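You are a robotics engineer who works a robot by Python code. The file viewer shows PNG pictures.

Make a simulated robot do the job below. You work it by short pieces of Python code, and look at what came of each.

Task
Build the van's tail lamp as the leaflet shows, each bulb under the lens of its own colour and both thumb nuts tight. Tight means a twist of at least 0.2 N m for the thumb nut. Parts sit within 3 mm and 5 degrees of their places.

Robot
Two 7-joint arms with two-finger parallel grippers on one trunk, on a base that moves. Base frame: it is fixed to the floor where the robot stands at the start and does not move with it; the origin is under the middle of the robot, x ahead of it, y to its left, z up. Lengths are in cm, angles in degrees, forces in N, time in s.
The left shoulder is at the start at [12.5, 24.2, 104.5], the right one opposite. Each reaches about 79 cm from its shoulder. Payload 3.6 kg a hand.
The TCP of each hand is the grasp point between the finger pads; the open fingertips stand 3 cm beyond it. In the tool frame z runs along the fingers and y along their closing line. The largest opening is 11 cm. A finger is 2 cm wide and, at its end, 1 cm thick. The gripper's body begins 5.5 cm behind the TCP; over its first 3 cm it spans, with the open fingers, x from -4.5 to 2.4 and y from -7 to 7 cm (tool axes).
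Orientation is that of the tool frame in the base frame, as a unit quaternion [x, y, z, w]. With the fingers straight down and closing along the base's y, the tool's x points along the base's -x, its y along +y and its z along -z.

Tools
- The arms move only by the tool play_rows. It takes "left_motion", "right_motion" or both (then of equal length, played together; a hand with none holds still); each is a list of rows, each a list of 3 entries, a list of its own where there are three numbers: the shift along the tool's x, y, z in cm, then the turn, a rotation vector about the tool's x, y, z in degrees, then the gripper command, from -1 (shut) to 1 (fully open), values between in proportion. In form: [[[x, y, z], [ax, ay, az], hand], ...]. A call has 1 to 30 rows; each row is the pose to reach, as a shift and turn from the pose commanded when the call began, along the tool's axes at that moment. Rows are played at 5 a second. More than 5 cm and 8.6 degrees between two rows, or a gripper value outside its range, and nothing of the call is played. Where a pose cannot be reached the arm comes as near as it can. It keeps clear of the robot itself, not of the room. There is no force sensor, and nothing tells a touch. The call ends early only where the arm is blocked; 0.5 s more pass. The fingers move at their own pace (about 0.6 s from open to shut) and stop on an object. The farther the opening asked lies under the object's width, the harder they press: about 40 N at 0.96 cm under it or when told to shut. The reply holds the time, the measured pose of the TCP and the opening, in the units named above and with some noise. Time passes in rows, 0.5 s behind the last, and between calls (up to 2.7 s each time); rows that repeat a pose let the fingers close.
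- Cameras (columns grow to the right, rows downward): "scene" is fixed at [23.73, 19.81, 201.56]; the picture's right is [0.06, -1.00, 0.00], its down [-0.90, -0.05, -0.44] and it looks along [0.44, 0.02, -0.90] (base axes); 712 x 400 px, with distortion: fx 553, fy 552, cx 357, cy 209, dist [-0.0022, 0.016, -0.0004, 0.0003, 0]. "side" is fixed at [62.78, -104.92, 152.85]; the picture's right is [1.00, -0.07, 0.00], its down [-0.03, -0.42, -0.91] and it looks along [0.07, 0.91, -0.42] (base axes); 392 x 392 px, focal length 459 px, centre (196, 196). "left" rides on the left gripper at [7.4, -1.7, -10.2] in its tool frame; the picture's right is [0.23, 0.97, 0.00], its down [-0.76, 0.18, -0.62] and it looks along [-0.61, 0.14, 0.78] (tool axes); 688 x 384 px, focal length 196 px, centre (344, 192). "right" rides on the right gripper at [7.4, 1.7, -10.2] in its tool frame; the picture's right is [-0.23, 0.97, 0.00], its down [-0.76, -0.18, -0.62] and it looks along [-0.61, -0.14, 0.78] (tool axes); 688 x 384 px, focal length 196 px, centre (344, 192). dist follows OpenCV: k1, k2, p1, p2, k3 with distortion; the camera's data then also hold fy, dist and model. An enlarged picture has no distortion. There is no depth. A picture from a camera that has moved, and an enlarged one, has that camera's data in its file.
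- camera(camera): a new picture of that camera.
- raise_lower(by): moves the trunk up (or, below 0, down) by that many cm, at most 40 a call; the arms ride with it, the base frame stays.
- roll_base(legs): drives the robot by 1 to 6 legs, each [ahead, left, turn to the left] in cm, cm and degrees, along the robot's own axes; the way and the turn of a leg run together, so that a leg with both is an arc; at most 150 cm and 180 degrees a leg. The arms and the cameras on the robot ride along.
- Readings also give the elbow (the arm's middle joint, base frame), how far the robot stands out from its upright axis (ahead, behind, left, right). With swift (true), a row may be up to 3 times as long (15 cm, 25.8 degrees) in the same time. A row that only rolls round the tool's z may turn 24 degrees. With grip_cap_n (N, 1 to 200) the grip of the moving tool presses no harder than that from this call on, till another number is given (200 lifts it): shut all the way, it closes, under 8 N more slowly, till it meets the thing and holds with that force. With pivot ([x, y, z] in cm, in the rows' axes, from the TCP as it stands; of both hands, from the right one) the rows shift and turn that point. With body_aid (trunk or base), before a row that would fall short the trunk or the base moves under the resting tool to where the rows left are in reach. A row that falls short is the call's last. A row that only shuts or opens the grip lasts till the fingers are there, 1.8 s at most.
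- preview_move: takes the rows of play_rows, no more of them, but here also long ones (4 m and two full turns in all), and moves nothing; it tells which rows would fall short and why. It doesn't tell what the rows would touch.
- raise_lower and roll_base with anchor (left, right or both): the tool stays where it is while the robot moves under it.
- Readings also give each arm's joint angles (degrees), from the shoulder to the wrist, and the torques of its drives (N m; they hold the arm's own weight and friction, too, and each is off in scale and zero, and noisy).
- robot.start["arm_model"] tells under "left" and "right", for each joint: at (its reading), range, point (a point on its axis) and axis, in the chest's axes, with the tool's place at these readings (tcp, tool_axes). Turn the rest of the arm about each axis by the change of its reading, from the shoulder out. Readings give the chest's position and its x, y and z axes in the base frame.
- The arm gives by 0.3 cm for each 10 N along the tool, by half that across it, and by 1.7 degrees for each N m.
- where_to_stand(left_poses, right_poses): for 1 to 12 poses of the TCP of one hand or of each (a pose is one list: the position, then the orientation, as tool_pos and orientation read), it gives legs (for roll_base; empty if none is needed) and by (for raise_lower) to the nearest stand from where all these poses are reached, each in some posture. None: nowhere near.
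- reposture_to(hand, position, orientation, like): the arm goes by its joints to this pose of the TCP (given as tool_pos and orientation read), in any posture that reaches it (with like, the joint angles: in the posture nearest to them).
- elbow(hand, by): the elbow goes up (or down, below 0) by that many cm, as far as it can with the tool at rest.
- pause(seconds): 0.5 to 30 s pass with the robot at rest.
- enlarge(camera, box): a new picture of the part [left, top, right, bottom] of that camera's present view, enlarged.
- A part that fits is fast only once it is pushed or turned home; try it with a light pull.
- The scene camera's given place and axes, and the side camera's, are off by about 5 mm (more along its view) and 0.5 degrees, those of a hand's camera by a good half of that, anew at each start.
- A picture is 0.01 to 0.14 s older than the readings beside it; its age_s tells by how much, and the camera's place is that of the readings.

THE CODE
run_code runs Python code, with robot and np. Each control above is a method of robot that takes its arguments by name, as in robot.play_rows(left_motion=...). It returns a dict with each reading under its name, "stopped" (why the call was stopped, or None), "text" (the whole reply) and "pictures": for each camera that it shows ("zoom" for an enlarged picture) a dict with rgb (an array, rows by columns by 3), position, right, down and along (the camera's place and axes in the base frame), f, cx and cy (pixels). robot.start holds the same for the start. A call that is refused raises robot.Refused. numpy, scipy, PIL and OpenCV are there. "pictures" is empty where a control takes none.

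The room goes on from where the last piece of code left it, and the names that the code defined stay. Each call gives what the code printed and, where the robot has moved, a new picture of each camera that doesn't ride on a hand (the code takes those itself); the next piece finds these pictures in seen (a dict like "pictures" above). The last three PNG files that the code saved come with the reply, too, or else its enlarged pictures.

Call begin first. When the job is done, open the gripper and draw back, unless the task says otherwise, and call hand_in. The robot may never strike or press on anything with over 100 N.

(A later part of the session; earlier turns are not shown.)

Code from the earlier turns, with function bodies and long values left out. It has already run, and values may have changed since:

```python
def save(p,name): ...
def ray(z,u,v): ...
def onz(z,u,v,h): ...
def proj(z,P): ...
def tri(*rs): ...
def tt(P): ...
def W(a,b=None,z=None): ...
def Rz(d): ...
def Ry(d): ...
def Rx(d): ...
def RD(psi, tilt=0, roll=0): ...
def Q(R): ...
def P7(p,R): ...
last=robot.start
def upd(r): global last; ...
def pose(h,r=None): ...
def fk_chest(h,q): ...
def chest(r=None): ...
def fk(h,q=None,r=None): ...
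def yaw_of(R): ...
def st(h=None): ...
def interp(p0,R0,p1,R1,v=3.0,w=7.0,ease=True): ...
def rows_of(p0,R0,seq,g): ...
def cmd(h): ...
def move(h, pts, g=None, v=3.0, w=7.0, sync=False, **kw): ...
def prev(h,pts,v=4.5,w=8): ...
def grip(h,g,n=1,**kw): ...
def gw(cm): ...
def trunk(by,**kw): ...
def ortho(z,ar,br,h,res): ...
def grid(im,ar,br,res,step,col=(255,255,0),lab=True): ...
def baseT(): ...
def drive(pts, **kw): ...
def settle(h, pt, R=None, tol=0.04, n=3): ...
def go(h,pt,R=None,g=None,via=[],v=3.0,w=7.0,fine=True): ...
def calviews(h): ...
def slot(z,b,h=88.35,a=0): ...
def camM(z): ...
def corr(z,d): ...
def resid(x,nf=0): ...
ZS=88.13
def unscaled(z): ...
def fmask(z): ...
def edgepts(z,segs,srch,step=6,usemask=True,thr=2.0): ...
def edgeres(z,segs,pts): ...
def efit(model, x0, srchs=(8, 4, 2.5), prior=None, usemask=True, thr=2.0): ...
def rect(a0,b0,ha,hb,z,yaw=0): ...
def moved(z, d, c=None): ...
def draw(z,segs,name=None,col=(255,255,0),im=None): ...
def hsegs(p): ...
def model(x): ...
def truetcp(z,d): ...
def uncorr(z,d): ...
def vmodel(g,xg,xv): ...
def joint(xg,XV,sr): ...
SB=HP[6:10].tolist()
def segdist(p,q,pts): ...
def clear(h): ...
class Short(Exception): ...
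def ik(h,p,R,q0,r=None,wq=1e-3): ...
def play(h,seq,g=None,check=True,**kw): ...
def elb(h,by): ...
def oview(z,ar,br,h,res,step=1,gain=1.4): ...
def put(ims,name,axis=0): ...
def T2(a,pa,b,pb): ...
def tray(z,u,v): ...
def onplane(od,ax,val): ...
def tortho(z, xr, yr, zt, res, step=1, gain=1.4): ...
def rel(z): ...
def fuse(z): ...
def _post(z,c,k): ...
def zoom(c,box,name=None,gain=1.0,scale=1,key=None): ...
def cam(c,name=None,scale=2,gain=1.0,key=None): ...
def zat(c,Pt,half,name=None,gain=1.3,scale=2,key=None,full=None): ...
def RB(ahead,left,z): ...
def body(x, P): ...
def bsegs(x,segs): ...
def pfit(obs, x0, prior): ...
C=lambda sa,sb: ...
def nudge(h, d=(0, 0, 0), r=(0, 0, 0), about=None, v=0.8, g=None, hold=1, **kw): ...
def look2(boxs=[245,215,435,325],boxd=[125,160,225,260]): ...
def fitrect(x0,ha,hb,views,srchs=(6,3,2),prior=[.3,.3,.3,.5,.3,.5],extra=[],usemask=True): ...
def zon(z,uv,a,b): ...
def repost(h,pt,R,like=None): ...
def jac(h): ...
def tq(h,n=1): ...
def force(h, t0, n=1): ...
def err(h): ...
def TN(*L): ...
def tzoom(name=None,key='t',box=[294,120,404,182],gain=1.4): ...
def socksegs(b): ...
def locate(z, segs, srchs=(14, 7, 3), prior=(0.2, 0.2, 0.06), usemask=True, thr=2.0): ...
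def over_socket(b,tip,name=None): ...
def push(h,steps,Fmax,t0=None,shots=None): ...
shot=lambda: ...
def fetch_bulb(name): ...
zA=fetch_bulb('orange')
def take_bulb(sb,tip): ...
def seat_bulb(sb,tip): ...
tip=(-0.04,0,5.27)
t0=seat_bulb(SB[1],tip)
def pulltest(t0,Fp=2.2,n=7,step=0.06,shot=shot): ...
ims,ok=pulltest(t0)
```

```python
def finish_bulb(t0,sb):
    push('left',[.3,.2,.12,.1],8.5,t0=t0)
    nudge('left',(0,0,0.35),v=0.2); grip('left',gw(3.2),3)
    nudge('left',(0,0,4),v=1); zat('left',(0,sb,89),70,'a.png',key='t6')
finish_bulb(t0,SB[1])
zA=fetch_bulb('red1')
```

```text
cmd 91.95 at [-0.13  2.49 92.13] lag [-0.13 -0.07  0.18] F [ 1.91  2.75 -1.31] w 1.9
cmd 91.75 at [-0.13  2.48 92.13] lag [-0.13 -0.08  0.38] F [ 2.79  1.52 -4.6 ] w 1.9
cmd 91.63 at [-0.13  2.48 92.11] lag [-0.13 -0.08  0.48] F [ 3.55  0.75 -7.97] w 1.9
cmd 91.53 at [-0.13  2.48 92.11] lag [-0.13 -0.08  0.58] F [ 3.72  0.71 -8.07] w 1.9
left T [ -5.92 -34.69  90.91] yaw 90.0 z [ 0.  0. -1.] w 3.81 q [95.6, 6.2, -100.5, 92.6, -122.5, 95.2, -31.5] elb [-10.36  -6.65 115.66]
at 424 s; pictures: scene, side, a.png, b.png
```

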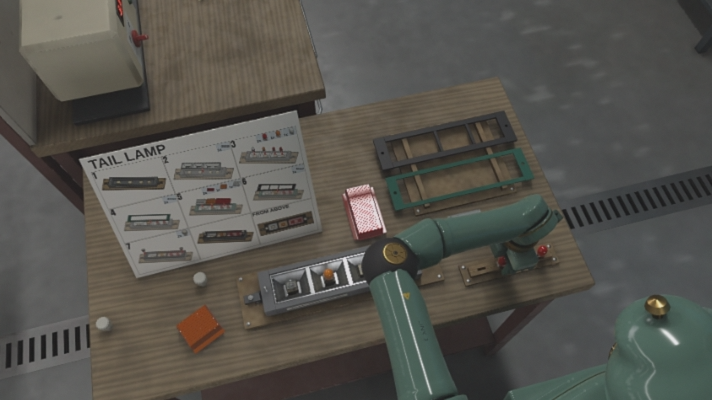

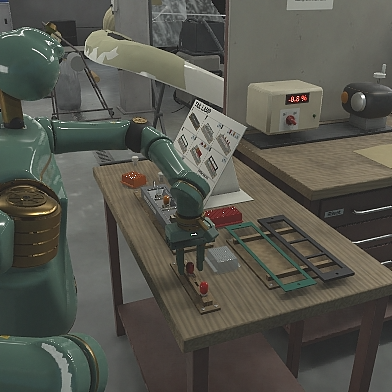

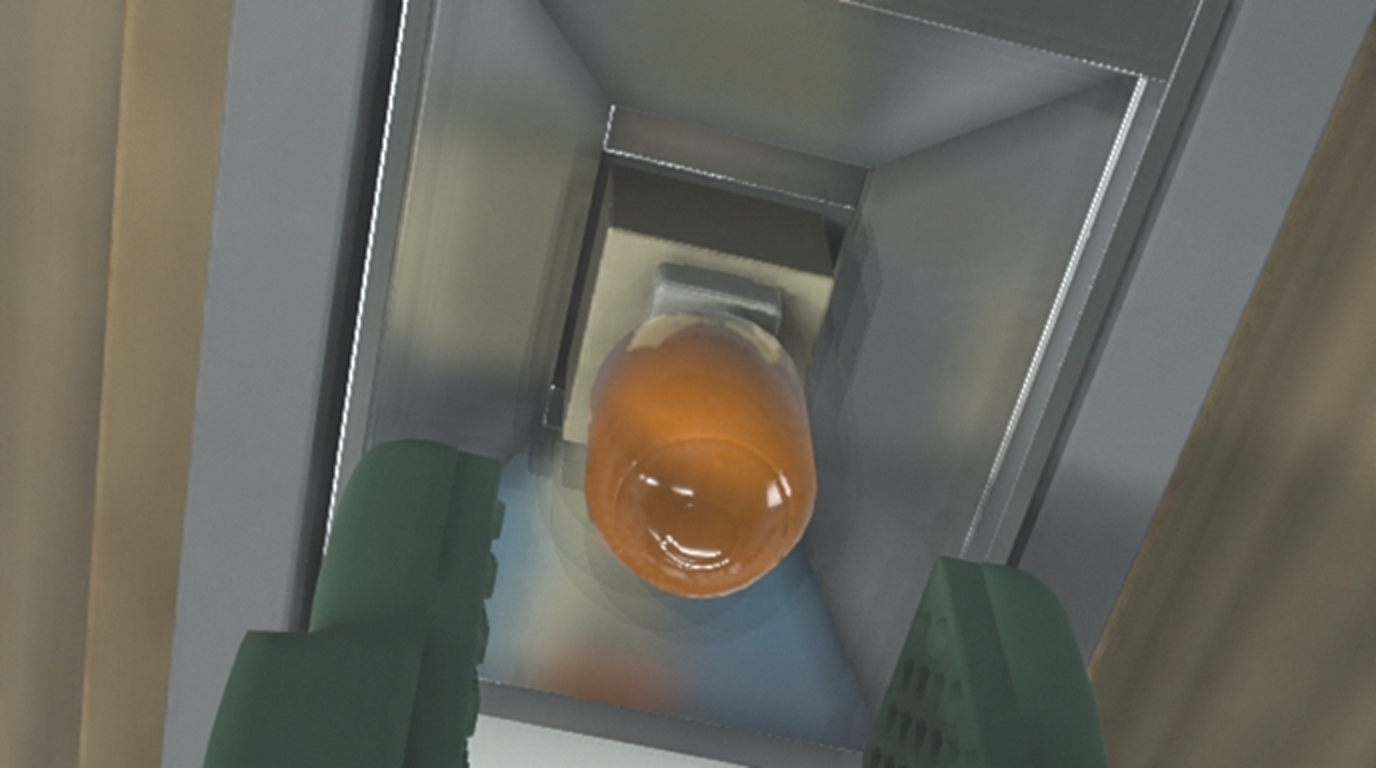

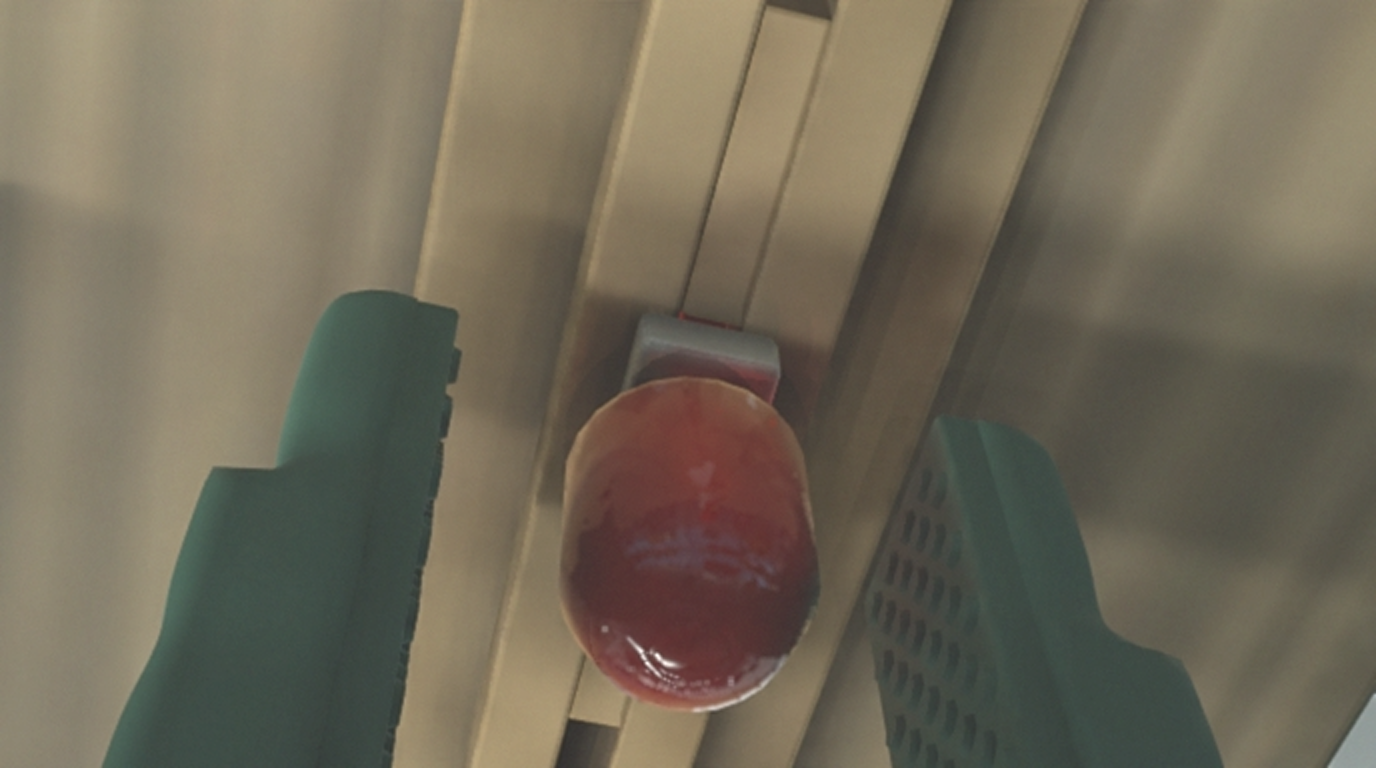

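```python
print([onplane(tray(zA,*p),2,3.42) for p in [(637,341),(779,370)]])
nudge('left',(-0.12,0,0.08))
zA=zoom('left',[274,115,424,199],'b.png',1.4,2,key='t')
wp,im=take_bulb(SB[2],tip)
```

```text
[array([ 0.83, -0.5 ,  3.42]), array([0.84, 0.7 , 3.42])]
w 1.9
left T [-0.19 -5.33 95.26] yaw 90.0 z [ 0.01 -0.   -1.  ] w 1.9 q [105.0, 51.2, -104.5, 104.1, -117.3, 94.9, -66.1] elb [-19.79  15.61 119.58]
cam shift [ 0.12 -0.03 -0.  ] 0.19 107 wedge tip at [ 0.04 -5.44 90.  ] yaw 89.97
at 435 s; pictures: scene, side, b.png, a.png
```

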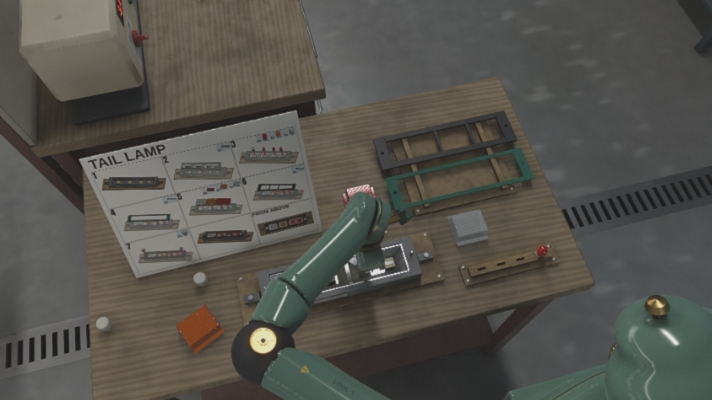

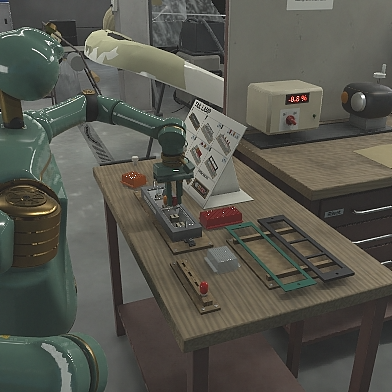

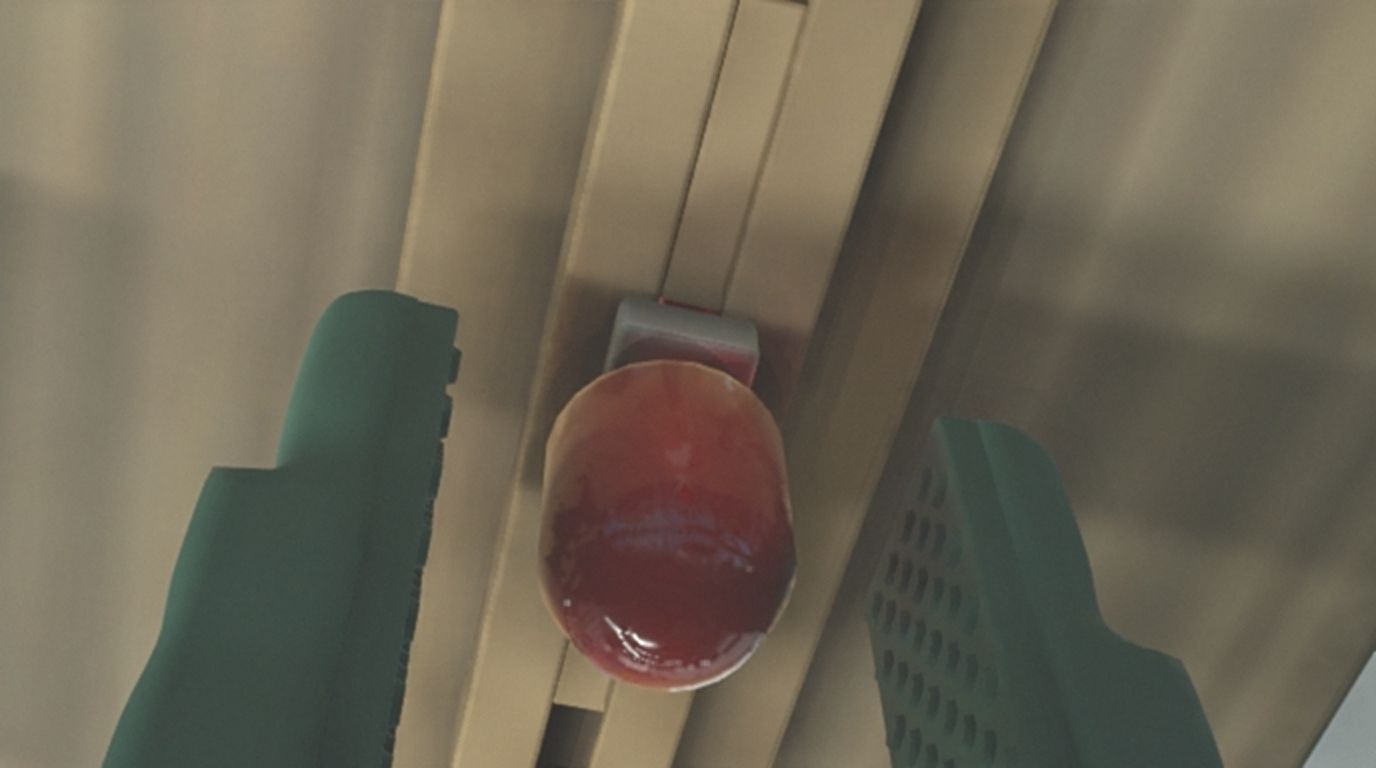

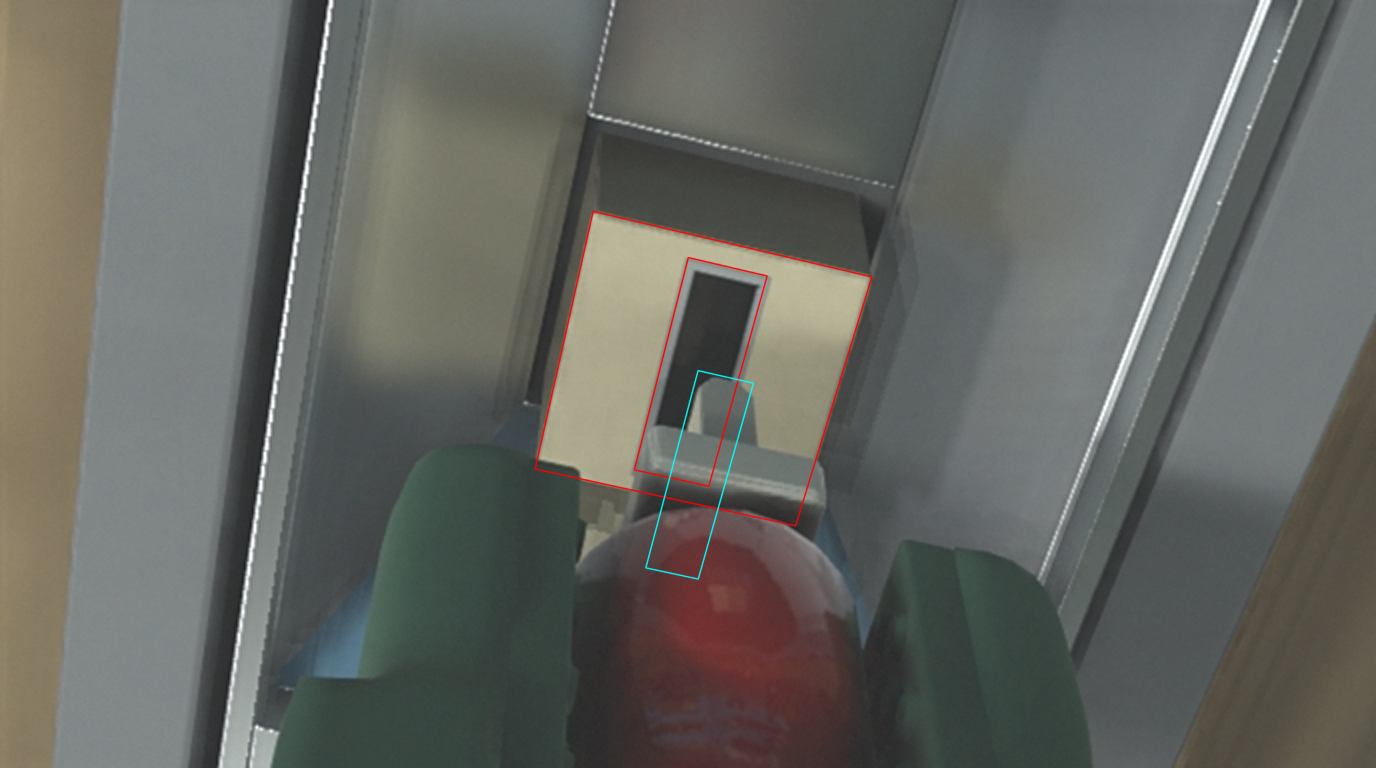

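```python
t0=seat_bulb(SB[2],tip)
ims,ok=pulltest(t0); print(ok); put(ims,'b.png',1)
```

```text
cam shift [ 0.12 -0.03  0.  ] 0.22 108 wedge tip at [ 0.04 -5.44 90.01] yaw 89.97
cam shift [ 0.13 -0.01  0.03] 0.25 99 wedge tip at [ 0.04 -5.44 88.47] yaw 90.03
cam shift [ 0.14 -0.02  0.08] 0.27 94 wedge tip at [-0.03 -5.45 88.56] yaw 90.01
cam shift [ 0.1  -0.07  0.06] 0.19 92 wedge tip at [ 0.01 -5.34 88.48] yaw 89.92
cmd 93.19 at [-0.17 -5.18 93.32] lag [-0.13  0.02  0.13] F [ 1.4  -0.93 -3.92] w 1.9
cmd 92.79 at [-0.11 -5.31 92.77] lag [-0.06 -0.11 -0.02] F [ 1.01  0.11 -0.39] w 1.9
cmd 92.39 at [-0.03 -5.36 92.5 ] lag [ 0.02 -0.16  0.11] F [ 1.72 -0.33 -1.55] w 1.9
cmd 92.14 at [-0.02 -5.31 92.16] lag [ 0.02 -0.11  0.02] F [-0.09 -0.14 -0.68] w 1.9
cmd 91.94 at [-0.01 -5.34 92.16] lag [ 0.03 -0.14  0.22] F [ 0.49  0.12 -2.78] w 1.9
cmd 91.79 at [-0.01 -5.34 92.16] lag [ 0.03 -0.14  0.37] F [ 1.25 -1.75 -6.36] w 1.9
cmd 91.64 at [-0.02 -5.4  92.2 ] lag [ 0.03 -0.2   0.56] F [ 0.69 -1.92 -8.05] w 1.87
cmd 91.95 at [-0.02 -5.4  92.19] lag [ 0.03 -0.2   0.24] F [ 0.81 -0.78 -2.41] w 1.87
cmd 92.05 at [-0.02 -5.4  92.19] lag [ 0.03 -0.2   0.14] F [ 1.13 -0.38 -1.58] w 1.87
cmd 92.13 at [-0.02 -5.4  92.19] lag [ 0.03 -0.2   0.06] F [ 1.17 -0.4  -1.44] w 1.87
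cmd 92.19 rise 0.00 [-2.33  1.46  1.53]
cmd 92.25 rise 0.00 [1.15 0.48 2.24]
True
at 452 s; pictures: scene, side, a.png, b.png
```

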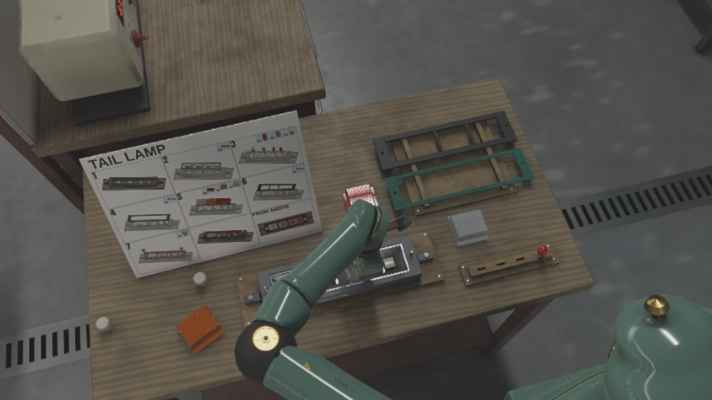

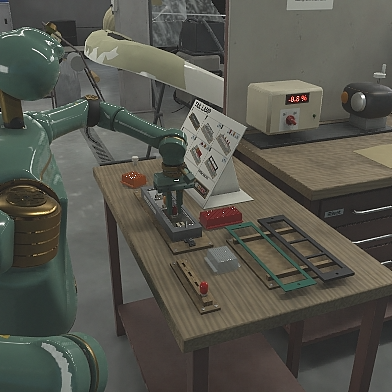

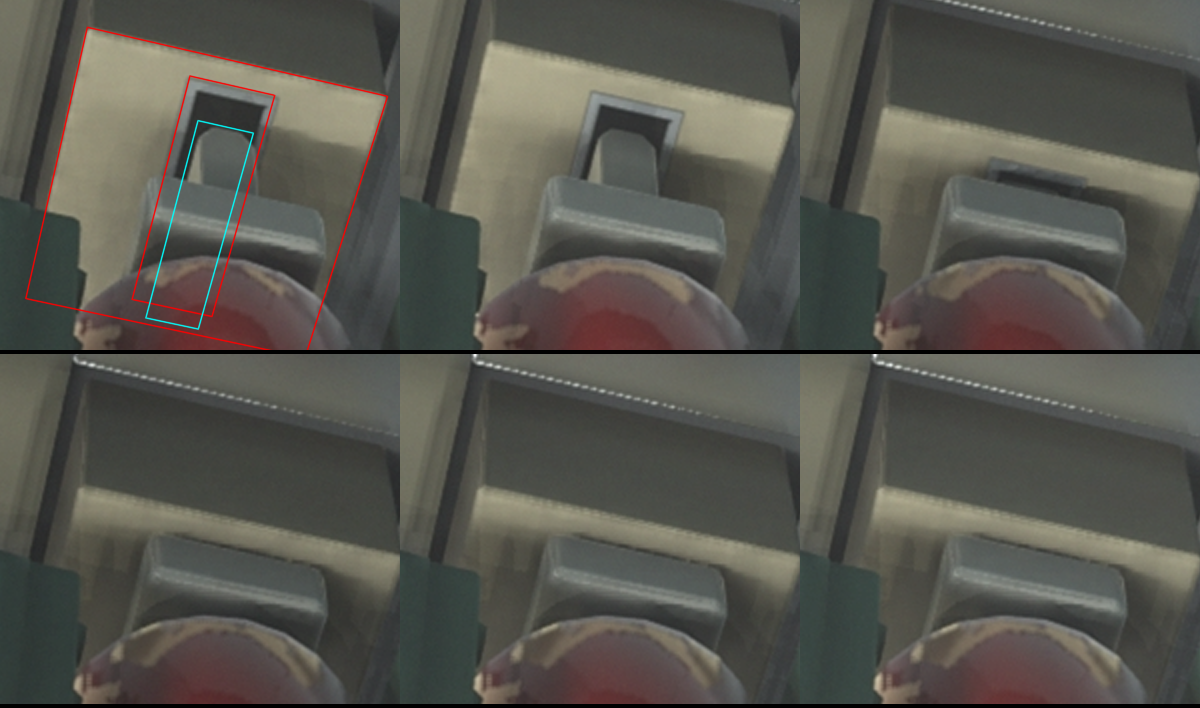

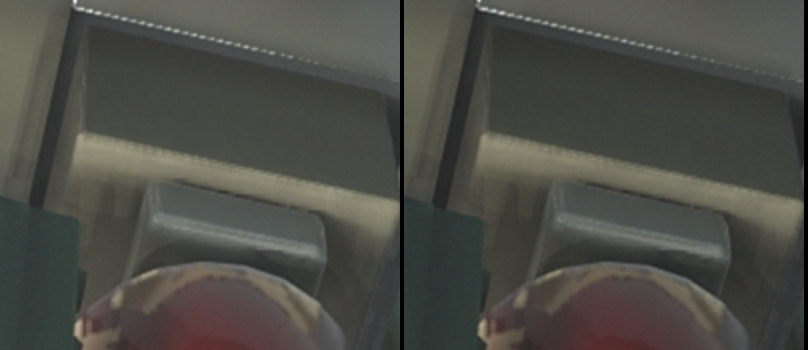

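```python
ims,ok=pulltest(t0,Fp=3.0,n=3); print(ok)
finish_bulb(t0,SB[2])
zA=fetch_bulb('red2')
```

```text
cmd 92.31 rise 0.00 [1.91 0.59 2.49]
cmd 92.37 rise 0.12 [ 0.95 -0.14 -0.78]
cmd 92.43 rise 0.21 [-0.64  3.05  0.46]
False
cmd 92.13 at [-0.13 -5.26 92.09] lag [-0.09 -0.06 -0.04] F [-2.2   2.22  0.31] w 1.87
cmd 91.93 at [-0.12 -5.26 92.09] lag [-0.08 -0.06  0.16] F [-0.3  -0.25 -2.5 ] w 1.87
cmd 91.81 at [-0.13 -5.26 92.09] lag [-0.09 -0.06  0.28] F [-2.13 -0.03 -4.74] w 1.87
cmd 91.71 at [-0.13 -5.27 92.08] lag [-0.08 -0.07  0.37] F [ 0.56 -1.63 -7.86] w 1.87
left T [ -6.05 -43.71  91.03] yaw 90.0 z [-0. -0. -1.] w 3.76 q [94.6, -10.5, -99.8, 73.6, -120.4, 96.0, -34.3] elb [-11.55 -15.71 115.06]
at 472 s; pictures: scene, side, a.png, b.png
```

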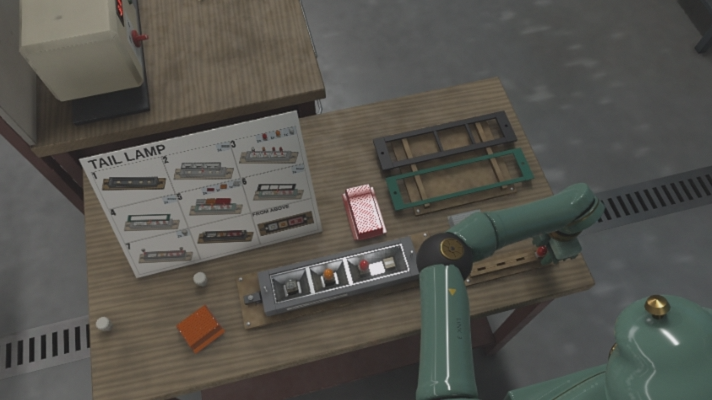

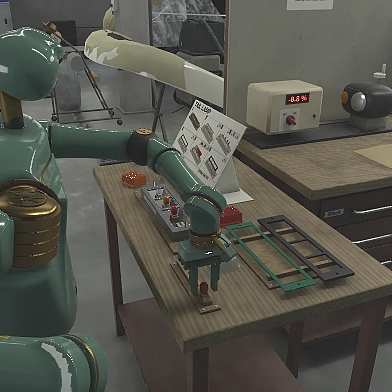

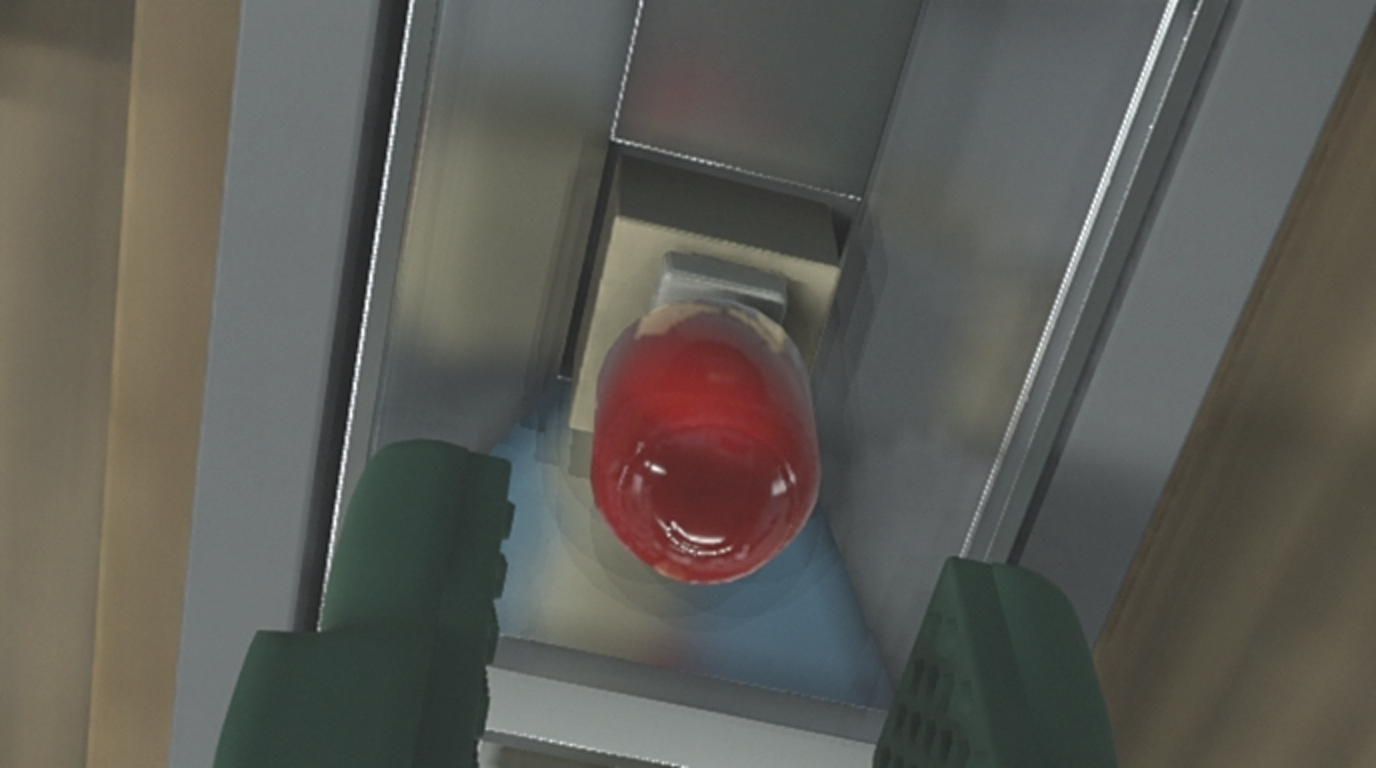

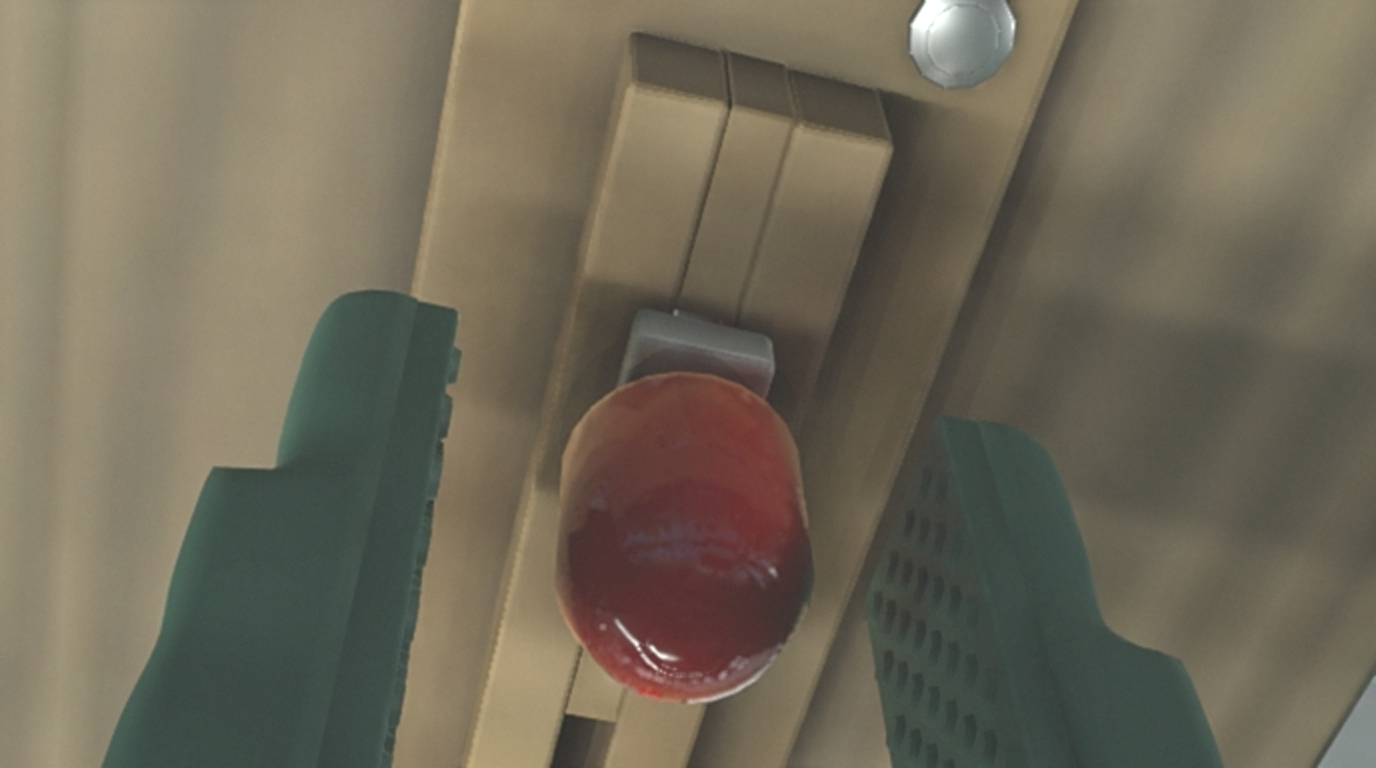

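```python
nudge('left',(-0.08,0,0.03))
wp,im=take_bulb(SB[3],tip)
nudge('left',(0,0,-0.5),v=0.2); t0=tq('left',3)
def vz():
    z=zoom('left',[288,112,404,177],None,1.4,1,key='t4'); x,m,n,zc=locate(z,socksegs(SB[3])); return proj(zc,W(0,SB[3],ZS))
u0=vz(); z0=tt(pose('left')[0])[2]
for i in range(7):
    nudge('left',(0,0,0.06),v=0.2); F=force('left',t0,3); print('cmd %.2f rise %.2f'%(tt(cmd('left')[0])[2],tt(pose('left')[0])[2]-z0),F,vz()-u0)
```

```text
w 1.9
left T [  0.27 -10.89  95.36] yaw 90.0 z [-0.  0. -1.] w 1.9 q [104.7, 42.9, -103.8, 102.7, -116.6, 95.4, -59.5] elb [-16.79  11.76 119.44]
cam shift [ 0.06 -0.04 -0.04] 0.22 108 wedge tip at [  0.31 -10.93  90.07] yaw 90.03
cmd 94.76 rise -0.01 [ 0.24 -0.42 -0.23] [ 1.56 -0.53]
cmd 94.82 rise 0.06 [ 0.06 -0.09  0.03] [ 3.97 -1.78]
cmd 94.88 rise 0.17 [ 0.02 -0.1   0.02] [-0.14 -5.25]
cmd 94.94 rise 0.23 [ 0.17 -0.19 -0.17] [ 1.54 -5.9 ]
cmd 95.00 rise 0.26 [ 0.07 -0.12  0.17] [ 4.13 -7.19]
cmd 95.06 rise 0.36 [ 0.07 -0.13  0.  ] [  8.88 -13.08]
cmd 95.12 rise 0.29 [ 0.16 -0.24 -0.01] [  5.65 -12.55]
at 495 s; pictures: scene, side, a.png
```

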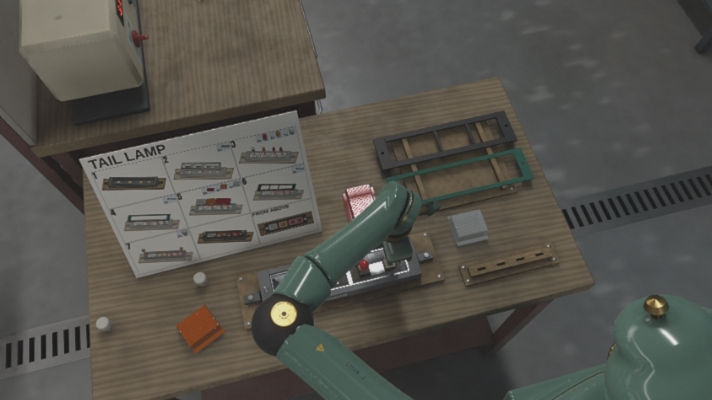

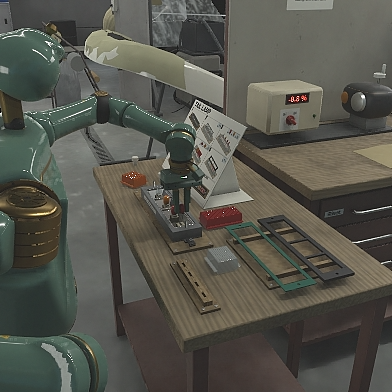

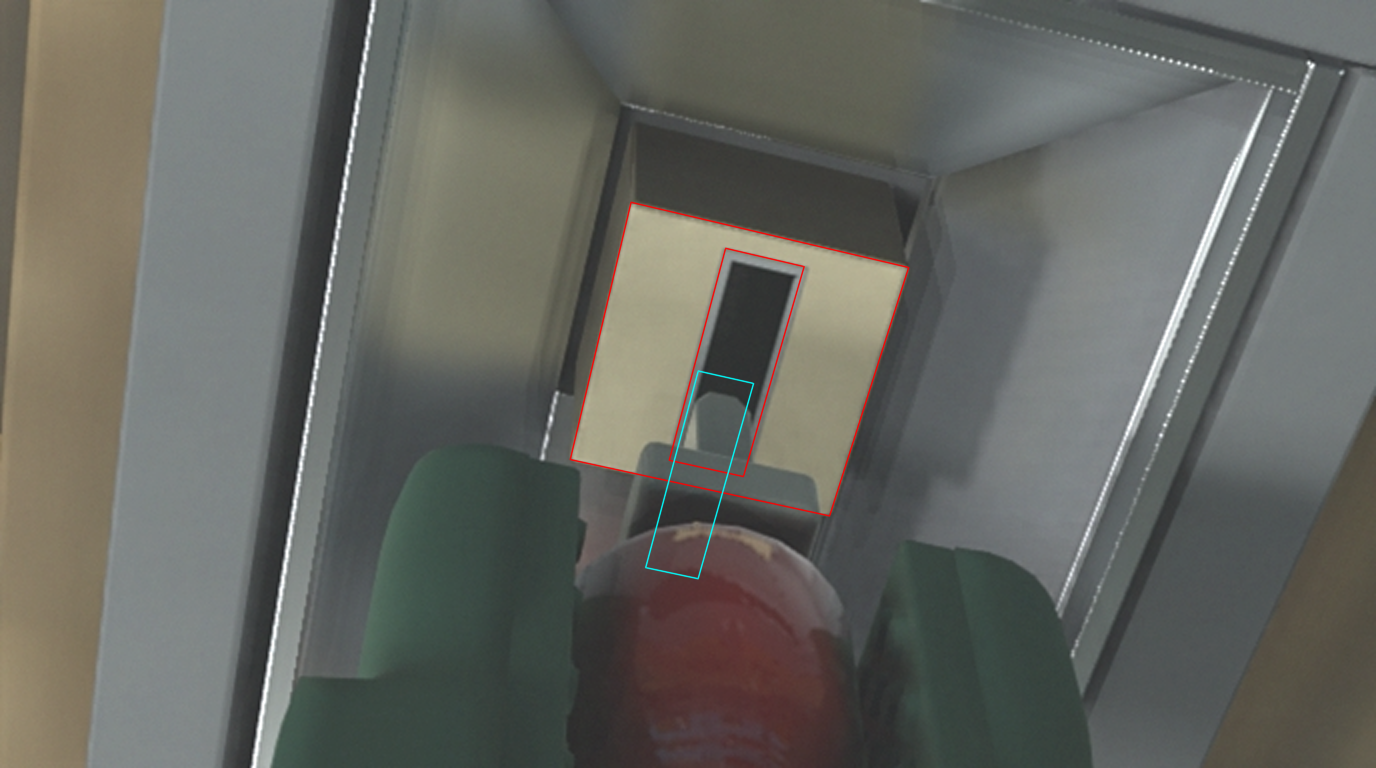

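```python
tip=(-0.15,0,5.25)
t0=seat_bulb(SB[3],tip)
ims,ok=pulltest(t0,Fp=1.8); print(ok); put(ims,'b.png',1)
```

```text
cam shift [ 0.07 -0.09  0.11] 0.16 111 wedge tip at [  0.4  -10.82  89.97] yaw 90.01
cam shift [ 0.08 -0.03  0.07] 0.24 91 wedge tip at [ -0.04 -10.98  88.54] yaw 90.06
cmd 93.15 at [ -0.2  -11.05  93.32] lag [0.2  0.08 0.17] F [-0.23  0.36  0.57] w 1.9
cmd 92.75 at [ -0.12 -11.09  92.78] lag [0.28 0.04 0.03] F [-2.57 -1.04 -0.71] w 1.9
cmd 92.35 at [ -0.11 -11.07  92.32] lag [ 0.29  0.06 -0.03] F [-0.39 -0.57 -0.33] w 1.9
cmd 92.10 at [ -0.15 -11.    92.17] lag [0.25 0.13 0.07] F [-2.64 -3.12 -1.07] w 1.9
cmd 91.90 at [ -0.15 -11.    92.17] lag [0.25 0.13 0.27] F [-2.56 -3.78 -3.75] w 1.9
cmd 91.75 at [ -0.15 -11.    92.17] lag [0.25 0.13 0.42] F [-2.08 -4.22 -5.56] w 1.9
cmd 91.60 at [ -0.23 -11.09  92.09] lag [0.17 0.04 0.49] F [-0.95 -2.04 -7.73] w 1.9
cmd 91.50 at [ -0.15 -11.03  92.09] lag [0.25 0.1  0.59] F [-1.08 -2.38 -7.96] w 1.91
cmd 91.40 at [ -0.13 -11.06  92.01] lag [0.27 0.07 0.61] F [ 2.15 -0.12 -8.56] w 1.9
cmd 91.76 at [ -0.14 -11.07  92.  ] lag [0.26 0.06 0.24] F [-2.05 -0.76 -1.6 ] w 1.9
cmd 91.86 at [ -0.13 -11.06  92.  ] lag [0.27 0.07 0.14] F [ 0.28 -0.53 -0.64] w 1.9
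cmd 91.94 at [ -0.13 -11.07  92.  ] lag [0.27 0.06 0.06] F [ 0.41 -2.97  0.13] w 1.9
cmd 92.00 rise 0.00 [-2.39  0.59  2.19]
True
at 512 s; pictures: scene, side, a.png, b.png
```

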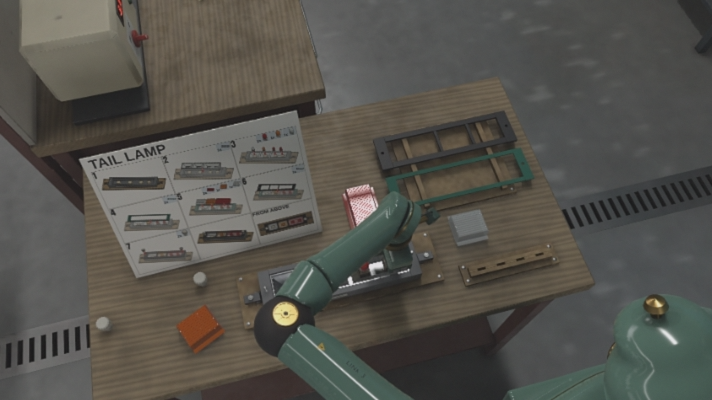

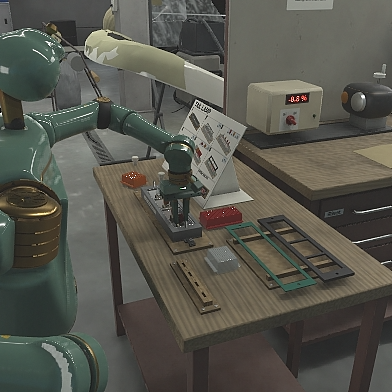

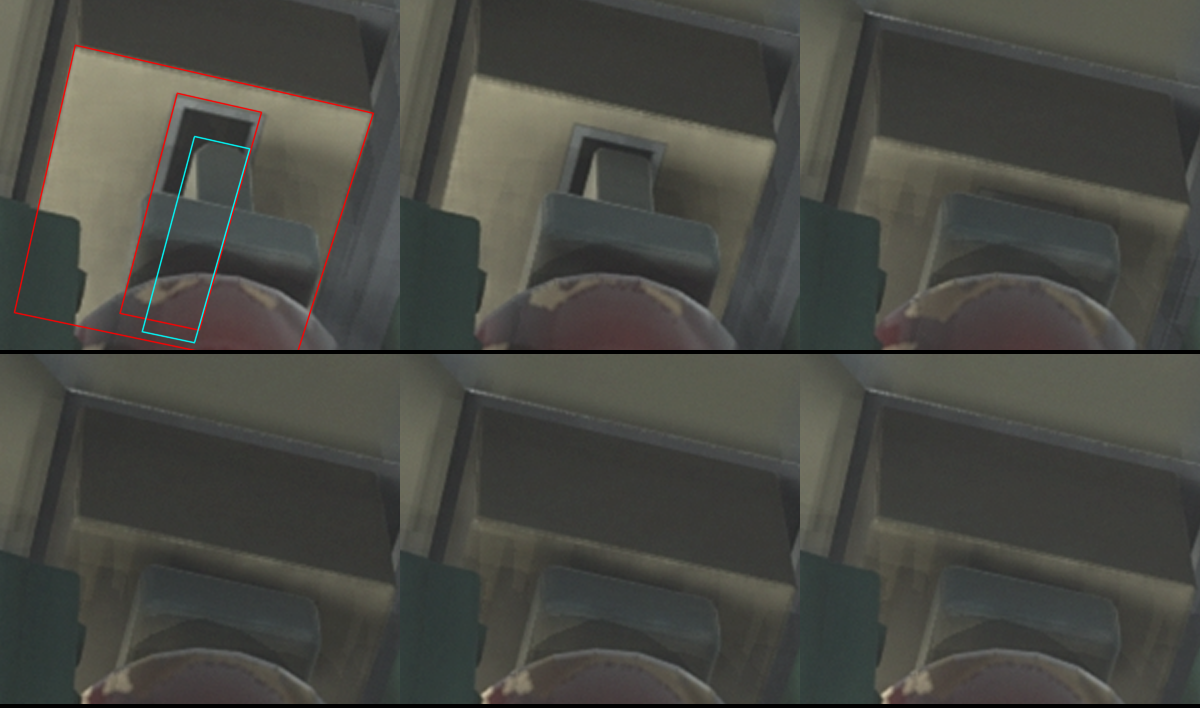

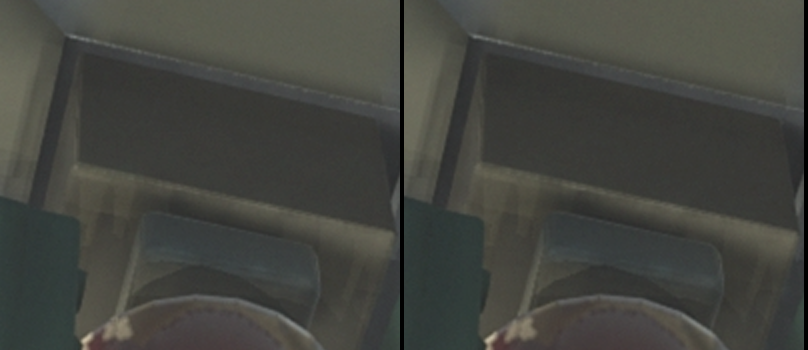

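```python
push('left',[.3,.2],7,t0=t0)
nudge('left',(0,0,0.3),v=0.2); grip('left',gw(3.2),3)
nudge('left',(0,0,4),v=1); zat('left',(0,SB[3],89),70,'a.png',key='t6')
go('left',(-3,-14,102),RD(90),fine=False)
drive([(-46,-48,0)]); st()
go('left',(16.4,-30,100),RD(90),g=gw(9.9)); st('left')
zs=zoom('scene',[245,215,435,325],None,1.5,2,key='i1'); zd=zoom('side',[125,160,225,260],None,1.3,3,key='i2')
put([zs['im'][200:720,0:1400],zd['im'][250:950,150:950]],'b.png')
zg=zat('left',(16.4,-32,87.3),200,'c.png',key='gk')
```

```text
cmd 91.70 at [ -0.14 -11.07  92.  ] lag [0.26 0.06 0.3 ] F [-1.89 -0.35 -3.37] w 1.9
cmd 91.50 at [ -0.14 -11.07  92.  ] lag [0.26 0.06 0.5 ] F [-2.26 -1.08 -5.91] w 1.9
base [-46.5 -48.3  -0.5]
left T [  0.18 -31.45 101.95] yaw 90.0 z [-0. -0. -1.] w 3.21 q [112.0, 41.2, -100.2, 109.0, -113.4, 103.2, -55.4] elb [-13.65  -6.11 122.85]
right T [ -37.31 -104.77   97.98] yaw -90.2 z [-0.01  0.01 -1.  ] w 11.0 q [88.0, 146.3, -90.7, 127.1, -115.4, 95.1, -138.3] elb [-63.07 -92.29 122.11]
base T [-46.54 -48.3 ] hd -0.5 chest [-40.78 -48.63 117.82] travel [-29.2, 47.1] out [52.2, 32.4, 49.1, 62.1] t 520.2
left T [ 16.55 -29.97  99.94] yaw 89.8 z [ 0. -0. -1.] w 9.89 q [106.9, 21.5, -104.3, 57.8, -109.0, 101.6, -86.6] elb [ -8.58 -15.6  121.34]
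at 524 s; pictures: scene, side, a.png, b.png, c.png
```

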